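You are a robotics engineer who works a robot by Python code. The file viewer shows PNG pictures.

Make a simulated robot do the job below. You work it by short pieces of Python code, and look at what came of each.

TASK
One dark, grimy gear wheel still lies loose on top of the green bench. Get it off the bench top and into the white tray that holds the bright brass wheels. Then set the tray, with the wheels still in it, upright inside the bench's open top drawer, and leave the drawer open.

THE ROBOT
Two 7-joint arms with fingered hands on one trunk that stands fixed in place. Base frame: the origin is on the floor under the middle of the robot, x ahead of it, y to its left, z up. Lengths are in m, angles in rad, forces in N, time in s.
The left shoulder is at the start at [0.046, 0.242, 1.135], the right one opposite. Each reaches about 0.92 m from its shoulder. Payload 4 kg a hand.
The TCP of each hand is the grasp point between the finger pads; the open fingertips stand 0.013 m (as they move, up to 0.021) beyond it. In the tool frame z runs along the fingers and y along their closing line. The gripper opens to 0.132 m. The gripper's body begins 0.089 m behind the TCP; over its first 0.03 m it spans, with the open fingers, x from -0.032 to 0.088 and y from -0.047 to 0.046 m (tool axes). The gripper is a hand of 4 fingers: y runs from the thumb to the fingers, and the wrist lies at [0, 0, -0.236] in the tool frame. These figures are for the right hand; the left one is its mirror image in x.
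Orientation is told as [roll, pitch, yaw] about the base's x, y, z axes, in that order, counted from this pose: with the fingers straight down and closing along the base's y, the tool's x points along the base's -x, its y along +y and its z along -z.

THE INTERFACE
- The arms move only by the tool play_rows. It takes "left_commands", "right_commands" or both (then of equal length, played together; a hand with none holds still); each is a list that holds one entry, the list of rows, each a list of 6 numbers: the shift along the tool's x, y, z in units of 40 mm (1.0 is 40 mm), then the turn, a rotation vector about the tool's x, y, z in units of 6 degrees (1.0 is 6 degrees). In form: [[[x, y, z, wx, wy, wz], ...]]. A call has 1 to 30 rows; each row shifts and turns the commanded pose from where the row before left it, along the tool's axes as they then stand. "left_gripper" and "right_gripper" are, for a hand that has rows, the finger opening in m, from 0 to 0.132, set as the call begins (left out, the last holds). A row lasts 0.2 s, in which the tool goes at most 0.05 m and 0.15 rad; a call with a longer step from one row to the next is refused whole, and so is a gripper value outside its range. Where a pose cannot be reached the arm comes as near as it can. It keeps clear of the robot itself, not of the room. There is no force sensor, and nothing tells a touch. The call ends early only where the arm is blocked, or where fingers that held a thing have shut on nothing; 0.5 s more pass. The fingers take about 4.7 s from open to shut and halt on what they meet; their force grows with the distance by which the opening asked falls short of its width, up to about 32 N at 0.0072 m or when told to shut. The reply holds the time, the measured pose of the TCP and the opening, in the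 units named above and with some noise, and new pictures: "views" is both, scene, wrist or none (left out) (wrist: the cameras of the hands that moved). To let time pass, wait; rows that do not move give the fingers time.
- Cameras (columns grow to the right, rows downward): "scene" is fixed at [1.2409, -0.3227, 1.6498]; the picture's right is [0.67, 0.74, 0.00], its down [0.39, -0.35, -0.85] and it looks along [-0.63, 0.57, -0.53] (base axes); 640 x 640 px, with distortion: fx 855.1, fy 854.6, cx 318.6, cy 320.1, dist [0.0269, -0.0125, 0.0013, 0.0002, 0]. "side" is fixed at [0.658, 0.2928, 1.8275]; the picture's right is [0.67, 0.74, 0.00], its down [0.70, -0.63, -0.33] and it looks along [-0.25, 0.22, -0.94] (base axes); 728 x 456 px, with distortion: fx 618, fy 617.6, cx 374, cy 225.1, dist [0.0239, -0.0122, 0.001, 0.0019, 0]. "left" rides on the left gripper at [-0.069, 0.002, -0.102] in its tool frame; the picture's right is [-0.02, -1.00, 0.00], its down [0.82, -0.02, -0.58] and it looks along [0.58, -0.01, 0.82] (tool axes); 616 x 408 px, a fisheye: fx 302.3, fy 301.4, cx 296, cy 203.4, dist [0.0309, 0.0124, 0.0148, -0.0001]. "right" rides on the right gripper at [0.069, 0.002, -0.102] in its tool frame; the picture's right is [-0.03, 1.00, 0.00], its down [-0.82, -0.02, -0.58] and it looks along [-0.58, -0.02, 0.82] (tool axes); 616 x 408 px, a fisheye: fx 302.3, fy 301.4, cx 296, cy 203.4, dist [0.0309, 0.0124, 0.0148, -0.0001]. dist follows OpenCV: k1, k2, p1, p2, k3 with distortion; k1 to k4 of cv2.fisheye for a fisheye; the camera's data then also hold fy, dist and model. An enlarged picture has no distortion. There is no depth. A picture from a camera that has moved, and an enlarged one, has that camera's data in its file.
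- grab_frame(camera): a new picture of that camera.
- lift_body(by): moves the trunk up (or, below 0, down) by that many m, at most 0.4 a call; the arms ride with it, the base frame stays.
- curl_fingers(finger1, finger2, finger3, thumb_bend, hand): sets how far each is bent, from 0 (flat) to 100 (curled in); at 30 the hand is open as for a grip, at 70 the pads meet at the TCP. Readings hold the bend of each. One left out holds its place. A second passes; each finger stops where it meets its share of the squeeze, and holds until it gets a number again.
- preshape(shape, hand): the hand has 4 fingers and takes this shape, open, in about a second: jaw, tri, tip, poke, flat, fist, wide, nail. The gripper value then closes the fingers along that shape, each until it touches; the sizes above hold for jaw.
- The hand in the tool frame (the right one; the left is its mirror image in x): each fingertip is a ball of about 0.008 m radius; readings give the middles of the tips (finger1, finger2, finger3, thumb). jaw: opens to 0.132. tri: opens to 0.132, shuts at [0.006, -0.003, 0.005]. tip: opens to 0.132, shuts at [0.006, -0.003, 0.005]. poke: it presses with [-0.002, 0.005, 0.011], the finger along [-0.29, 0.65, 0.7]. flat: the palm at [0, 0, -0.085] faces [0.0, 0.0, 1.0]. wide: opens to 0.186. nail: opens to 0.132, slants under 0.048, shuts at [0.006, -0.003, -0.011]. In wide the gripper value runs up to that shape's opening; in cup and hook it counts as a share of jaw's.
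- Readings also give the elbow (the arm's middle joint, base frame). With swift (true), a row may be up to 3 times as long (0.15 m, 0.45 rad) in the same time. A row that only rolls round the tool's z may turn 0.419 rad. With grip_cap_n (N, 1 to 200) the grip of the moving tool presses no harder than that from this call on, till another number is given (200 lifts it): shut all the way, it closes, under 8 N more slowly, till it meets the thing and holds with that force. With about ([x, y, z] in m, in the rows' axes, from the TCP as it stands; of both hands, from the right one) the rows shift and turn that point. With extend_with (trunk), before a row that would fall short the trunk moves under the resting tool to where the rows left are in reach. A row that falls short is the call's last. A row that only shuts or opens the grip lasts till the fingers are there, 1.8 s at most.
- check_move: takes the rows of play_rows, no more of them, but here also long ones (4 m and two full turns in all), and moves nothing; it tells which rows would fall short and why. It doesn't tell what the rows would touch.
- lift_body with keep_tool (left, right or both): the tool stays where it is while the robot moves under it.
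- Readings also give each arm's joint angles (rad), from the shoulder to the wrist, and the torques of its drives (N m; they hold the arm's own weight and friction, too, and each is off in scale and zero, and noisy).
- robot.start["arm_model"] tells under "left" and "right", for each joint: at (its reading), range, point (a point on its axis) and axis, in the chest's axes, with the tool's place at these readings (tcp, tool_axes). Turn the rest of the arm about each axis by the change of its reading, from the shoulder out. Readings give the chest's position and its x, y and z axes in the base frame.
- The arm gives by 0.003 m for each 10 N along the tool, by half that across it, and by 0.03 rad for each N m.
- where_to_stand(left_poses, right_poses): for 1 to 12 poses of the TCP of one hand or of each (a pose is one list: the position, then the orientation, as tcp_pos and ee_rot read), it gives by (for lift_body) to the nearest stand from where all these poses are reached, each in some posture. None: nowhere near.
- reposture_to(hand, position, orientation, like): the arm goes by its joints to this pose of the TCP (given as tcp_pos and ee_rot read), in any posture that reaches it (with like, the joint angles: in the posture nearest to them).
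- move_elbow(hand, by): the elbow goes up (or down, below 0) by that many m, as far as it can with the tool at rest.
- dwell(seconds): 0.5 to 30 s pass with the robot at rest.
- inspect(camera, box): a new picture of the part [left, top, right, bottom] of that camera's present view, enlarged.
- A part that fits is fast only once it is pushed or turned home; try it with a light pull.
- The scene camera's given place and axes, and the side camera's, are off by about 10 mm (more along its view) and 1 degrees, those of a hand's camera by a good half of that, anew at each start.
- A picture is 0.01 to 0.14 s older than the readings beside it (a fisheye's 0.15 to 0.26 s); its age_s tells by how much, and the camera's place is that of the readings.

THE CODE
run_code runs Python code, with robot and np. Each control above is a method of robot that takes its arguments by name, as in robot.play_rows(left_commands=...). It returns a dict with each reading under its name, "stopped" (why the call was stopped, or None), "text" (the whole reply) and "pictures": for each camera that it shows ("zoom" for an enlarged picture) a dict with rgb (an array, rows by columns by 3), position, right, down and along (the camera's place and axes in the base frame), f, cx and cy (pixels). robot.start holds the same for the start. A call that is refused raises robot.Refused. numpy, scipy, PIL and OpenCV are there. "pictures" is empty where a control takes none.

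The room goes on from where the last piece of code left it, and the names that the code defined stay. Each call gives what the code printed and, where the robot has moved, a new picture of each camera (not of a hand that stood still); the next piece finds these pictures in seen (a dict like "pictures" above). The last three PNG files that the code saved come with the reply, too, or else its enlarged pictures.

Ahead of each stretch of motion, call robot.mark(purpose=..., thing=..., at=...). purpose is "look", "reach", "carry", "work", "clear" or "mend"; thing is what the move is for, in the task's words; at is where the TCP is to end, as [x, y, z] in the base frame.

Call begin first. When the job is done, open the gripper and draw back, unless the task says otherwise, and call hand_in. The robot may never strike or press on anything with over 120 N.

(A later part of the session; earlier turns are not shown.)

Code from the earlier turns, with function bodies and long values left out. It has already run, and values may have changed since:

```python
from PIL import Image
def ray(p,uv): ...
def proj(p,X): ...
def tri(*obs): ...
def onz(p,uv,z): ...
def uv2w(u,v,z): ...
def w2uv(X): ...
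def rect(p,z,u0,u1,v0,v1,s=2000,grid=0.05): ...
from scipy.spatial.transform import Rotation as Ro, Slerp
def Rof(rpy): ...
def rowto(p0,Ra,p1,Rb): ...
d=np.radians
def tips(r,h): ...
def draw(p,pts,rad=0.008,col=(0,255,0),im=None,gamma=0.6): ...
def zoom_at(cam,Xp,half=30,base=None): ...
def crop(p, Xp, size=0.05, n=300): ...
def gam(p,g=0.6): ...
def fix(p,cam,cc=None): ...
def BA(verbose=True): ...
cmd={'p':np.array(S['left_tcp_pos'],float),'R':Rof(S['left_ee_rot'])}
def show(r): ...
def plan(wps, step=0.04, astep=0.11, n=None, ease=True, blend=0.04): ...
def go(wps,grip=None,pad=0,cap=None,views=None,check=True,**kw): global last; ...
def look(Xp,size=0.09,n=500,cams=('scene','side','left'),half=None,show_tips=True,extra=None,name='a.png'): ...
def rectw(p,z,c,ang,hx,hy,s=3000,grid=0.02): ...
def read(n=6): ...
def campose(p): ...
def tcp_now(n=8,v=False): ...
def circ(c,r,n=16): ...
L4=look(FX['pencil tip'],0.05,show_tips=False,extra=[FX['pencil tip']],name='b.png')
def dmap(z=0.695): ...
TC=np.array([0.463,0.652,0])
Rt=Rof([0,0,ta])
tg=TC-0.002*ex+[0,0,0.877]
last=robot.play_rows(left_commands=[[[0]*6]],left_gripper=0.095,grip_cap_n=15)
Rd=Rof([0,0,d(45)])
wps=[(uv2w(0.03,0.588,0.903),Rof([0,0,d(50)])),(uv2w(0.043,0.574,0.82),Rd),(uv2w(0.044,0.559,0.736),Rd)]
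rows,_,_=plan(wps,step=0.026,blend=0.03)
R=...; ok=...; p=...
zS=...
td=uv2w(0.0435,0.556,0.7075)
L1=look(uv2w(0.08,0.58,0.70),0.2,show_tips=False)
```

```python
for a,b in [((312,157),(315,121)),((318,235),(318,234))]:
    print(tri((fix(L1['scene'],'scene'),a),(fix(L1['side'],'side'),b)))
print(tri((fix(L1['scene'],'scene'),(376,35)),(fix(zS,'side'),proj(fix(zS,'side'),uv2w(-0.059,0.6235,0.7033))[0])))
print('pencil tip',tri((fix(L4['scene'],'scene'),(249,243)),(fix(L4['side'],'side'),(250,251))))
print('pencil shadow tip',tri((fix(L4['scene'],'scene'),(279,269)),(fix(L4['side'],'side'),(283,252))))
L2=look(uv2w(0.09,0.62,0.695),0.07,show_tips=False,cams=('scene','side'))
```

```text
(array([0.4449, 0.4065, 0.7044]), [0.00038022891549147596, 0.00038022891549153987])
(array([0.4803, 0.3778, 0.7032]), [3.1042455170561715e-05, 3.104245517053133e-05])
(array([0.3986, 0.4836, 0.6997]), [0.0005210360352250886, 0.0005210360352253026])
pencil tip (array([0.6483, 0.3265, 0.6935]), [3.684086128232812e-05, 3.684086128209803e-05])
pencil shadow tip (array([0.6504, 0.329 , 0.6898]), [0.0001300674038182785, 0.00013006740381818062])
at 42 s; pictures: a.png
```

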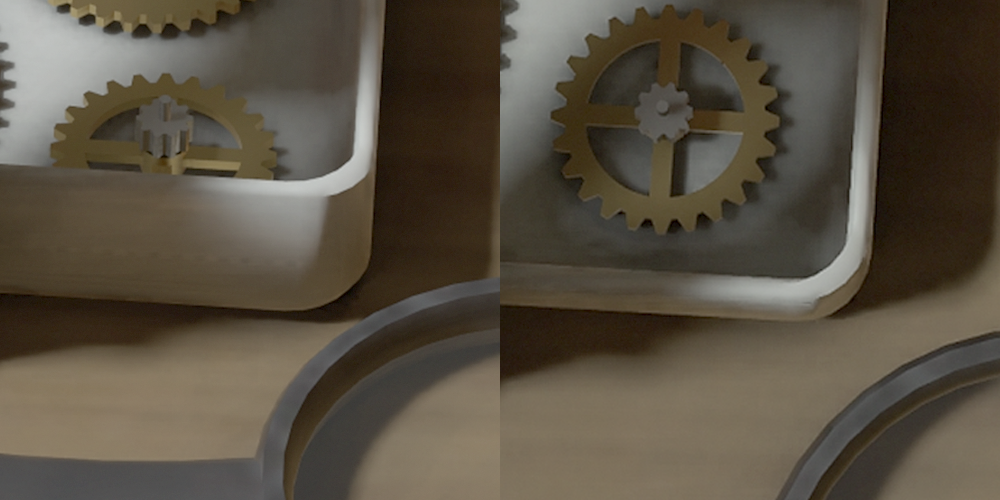

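```python
robot.mark(purpose='carry',thing='white tray with the wheels',at=(td-[0,0,0.001]).tolist())
go([(td-[0,0,0.001],Rd)],n=1)
out=uv2w(0.02,0.56,0.96)
robot.mark(purpose='clear',thing='white tray with the wheels',at=out.tolist())
last=robot.play_rows(left_commands=[[[0]*6]],left_gripper=0.122);show(last)
if last['left_finger_gap']>0.118:
    go([(cmd['p']+[0,0,0.07],Rd),(out,Rd)],step=0.03,blend=0.02)
dmap(0.70)
L1=look(uv2w(0.045,0.56,0.70),0.24,show_tips=False,n=600,cams=('scene','left'))
```

```text
1 rows; aim [0.4239 0.3624 0.7065] err [0.0004 0.0006 0.0007]
stopped: None t 42.3
  left_tcp_pos [0.4243, 0.363, 0.7072]
  left_ee_rot [0.001, -0.001, 0.79]
  left_finger_gap 0.1077
  left_bend [39.0, 39.0, 38.0, 37.0]
  left_fingertips [[-0.018, 0.059, 0.0059], [0.0173, 0.0585, 0.0054], [0.0184, -0.0601, 0.0062], [-0.0185, -0.0616, 0.0066]]
  left_joint angles [1.642, 1.148, -2.101, 1.934, -1.805, 1.058, 0.07]
  left_joint torques [13.16, 0.68, 7.36, 1.1, 0.05, -0.14, -0.04]
  left_elbow [0.2143, 0.5543, 1.1106]
  chest position [0.0268, 0.001, 1.1327]
stopped: None t 43.8
  left_tcp_pos [0.4231, 0.362, 0.7065]
  left_ee_rot [0.003, 0.001, 0.79]
  left_finger_gap 0.1214
  left_bend [33.0, 33.0, 33.0, 33.0]
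  left_fingertips [[-0.0177, 0.069, 0.0052], [0.0177, 0.0687, 0.0067], [0.0186, -0.0691, 0.0056], [-0.0178, -0.0692, 0.0048]]
  left_joint angles [1.641, 1.148, -2.101, 1.934, -1.805, 1.058, 0.07]
  left_joint torques [13.99, 0.37, 7.37, 1.49, -0.02, -0.01, -0.01]
  left_elbow [0.2143, 0.5543, 1.1106]
  chest position [0.0269, 0.001, 1.1327]
10 rows; aim [0.4101 0.3818 0.96  ] err [-0.0011 -0.0005  0.002 ]
stopped: None t 46.4
  left_tcp_pos [0.409, 0.3813, 0.962]
  left_ee_rot [0.003, 0.001, 0.79]
  left_finger_gap 0.1219
  left_bend [33.0, 33.0, 33.0, 33.0]
  left_fingertips [[-0.0177, 0.069, 0.0052], [0.0177, 0.0687, 0.0067], [0.0186, -0.0691, 0.0056], [-0.0178, -0.0692, 0.0048]]
  left_joint angles [2.094, 1.34, -1.848, 2.098, -1.421, 1.641, -0.031]
  left_joint torques [10.98, -5.4, 7.89, -0.65, -0.03, -0.03, 0.01]
  left_elbow [0.1497, 0.5809, 1.1736]
  chest position [0.0273, 0.0001, 1.1368]
at 46 s; pictures: scene, left, side, drawer.png, a.png
```

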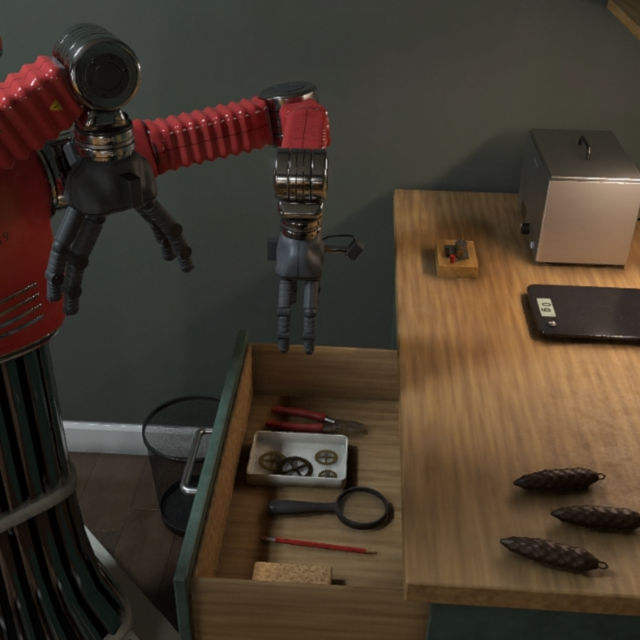

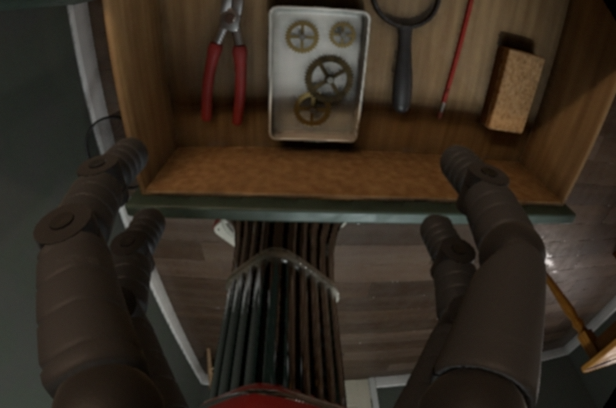

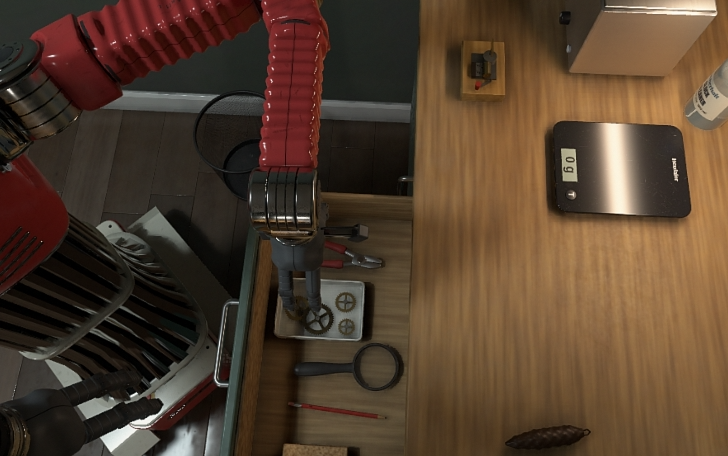

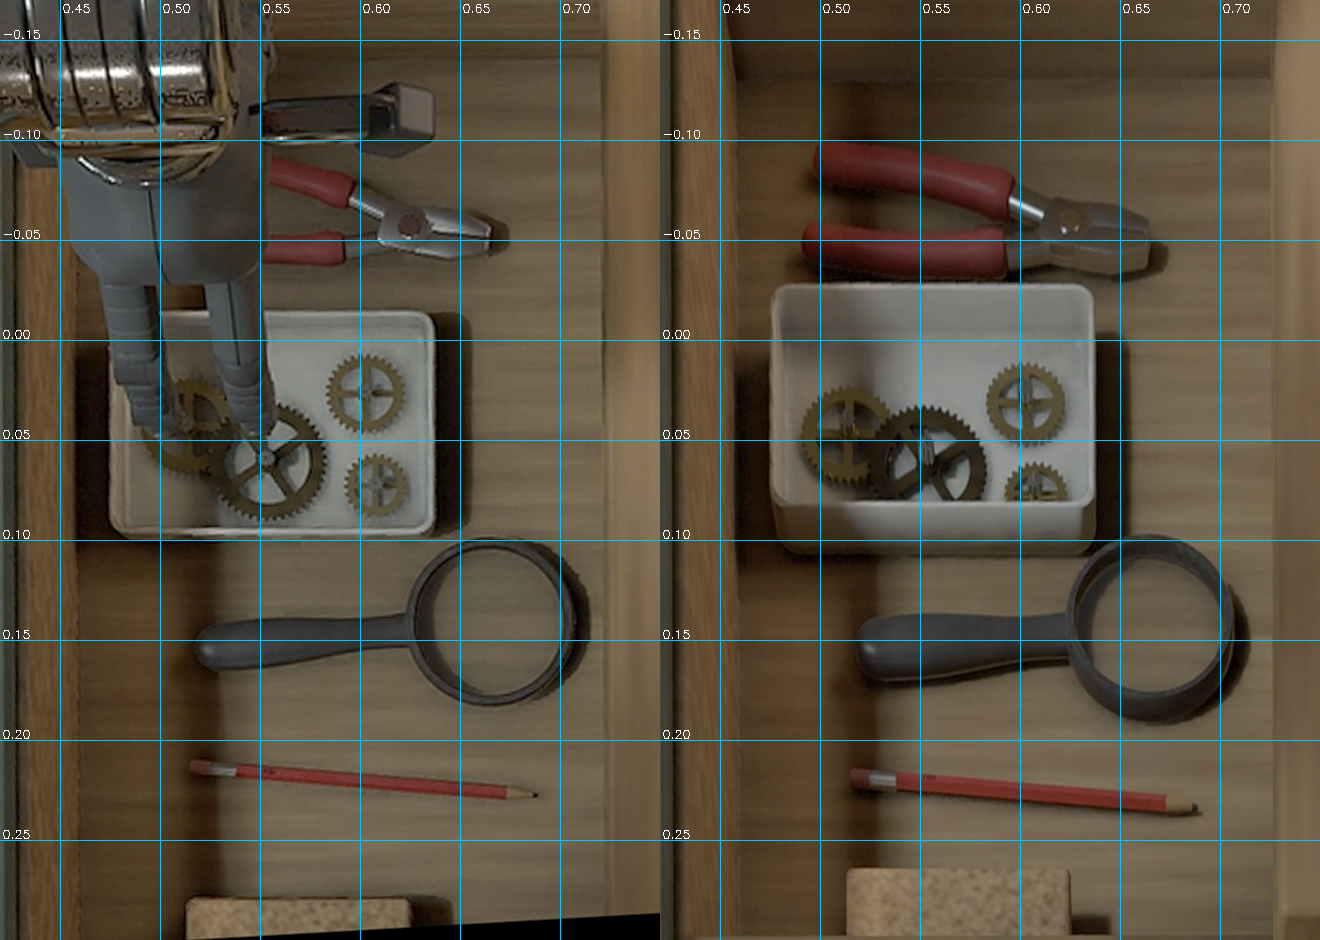

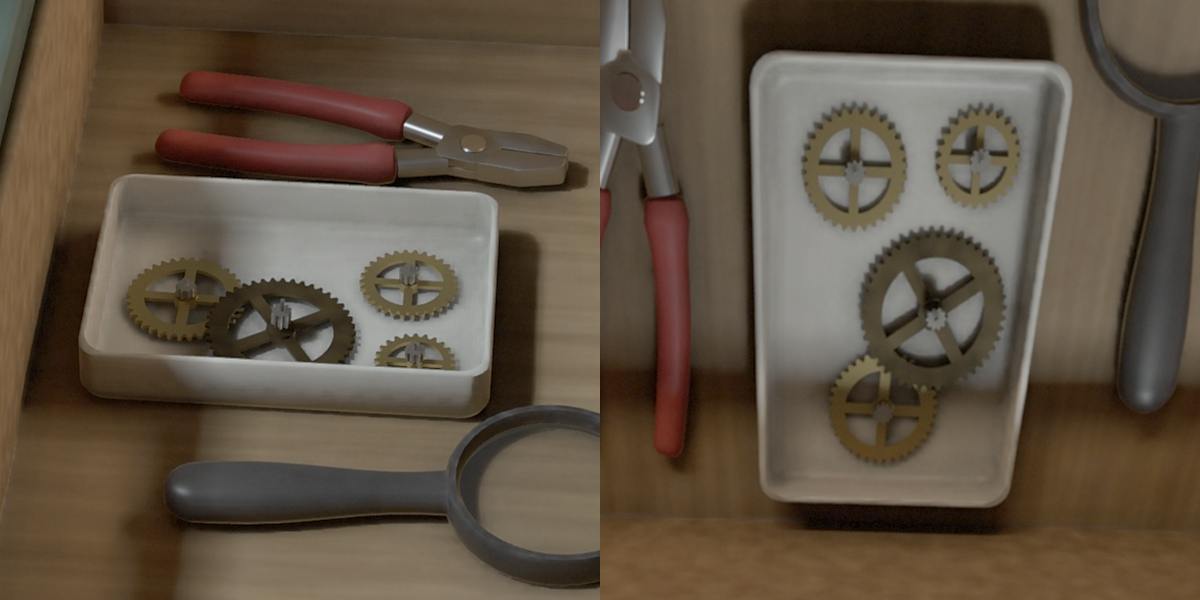

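Request:
hand_in()

```text
Handed in.
```

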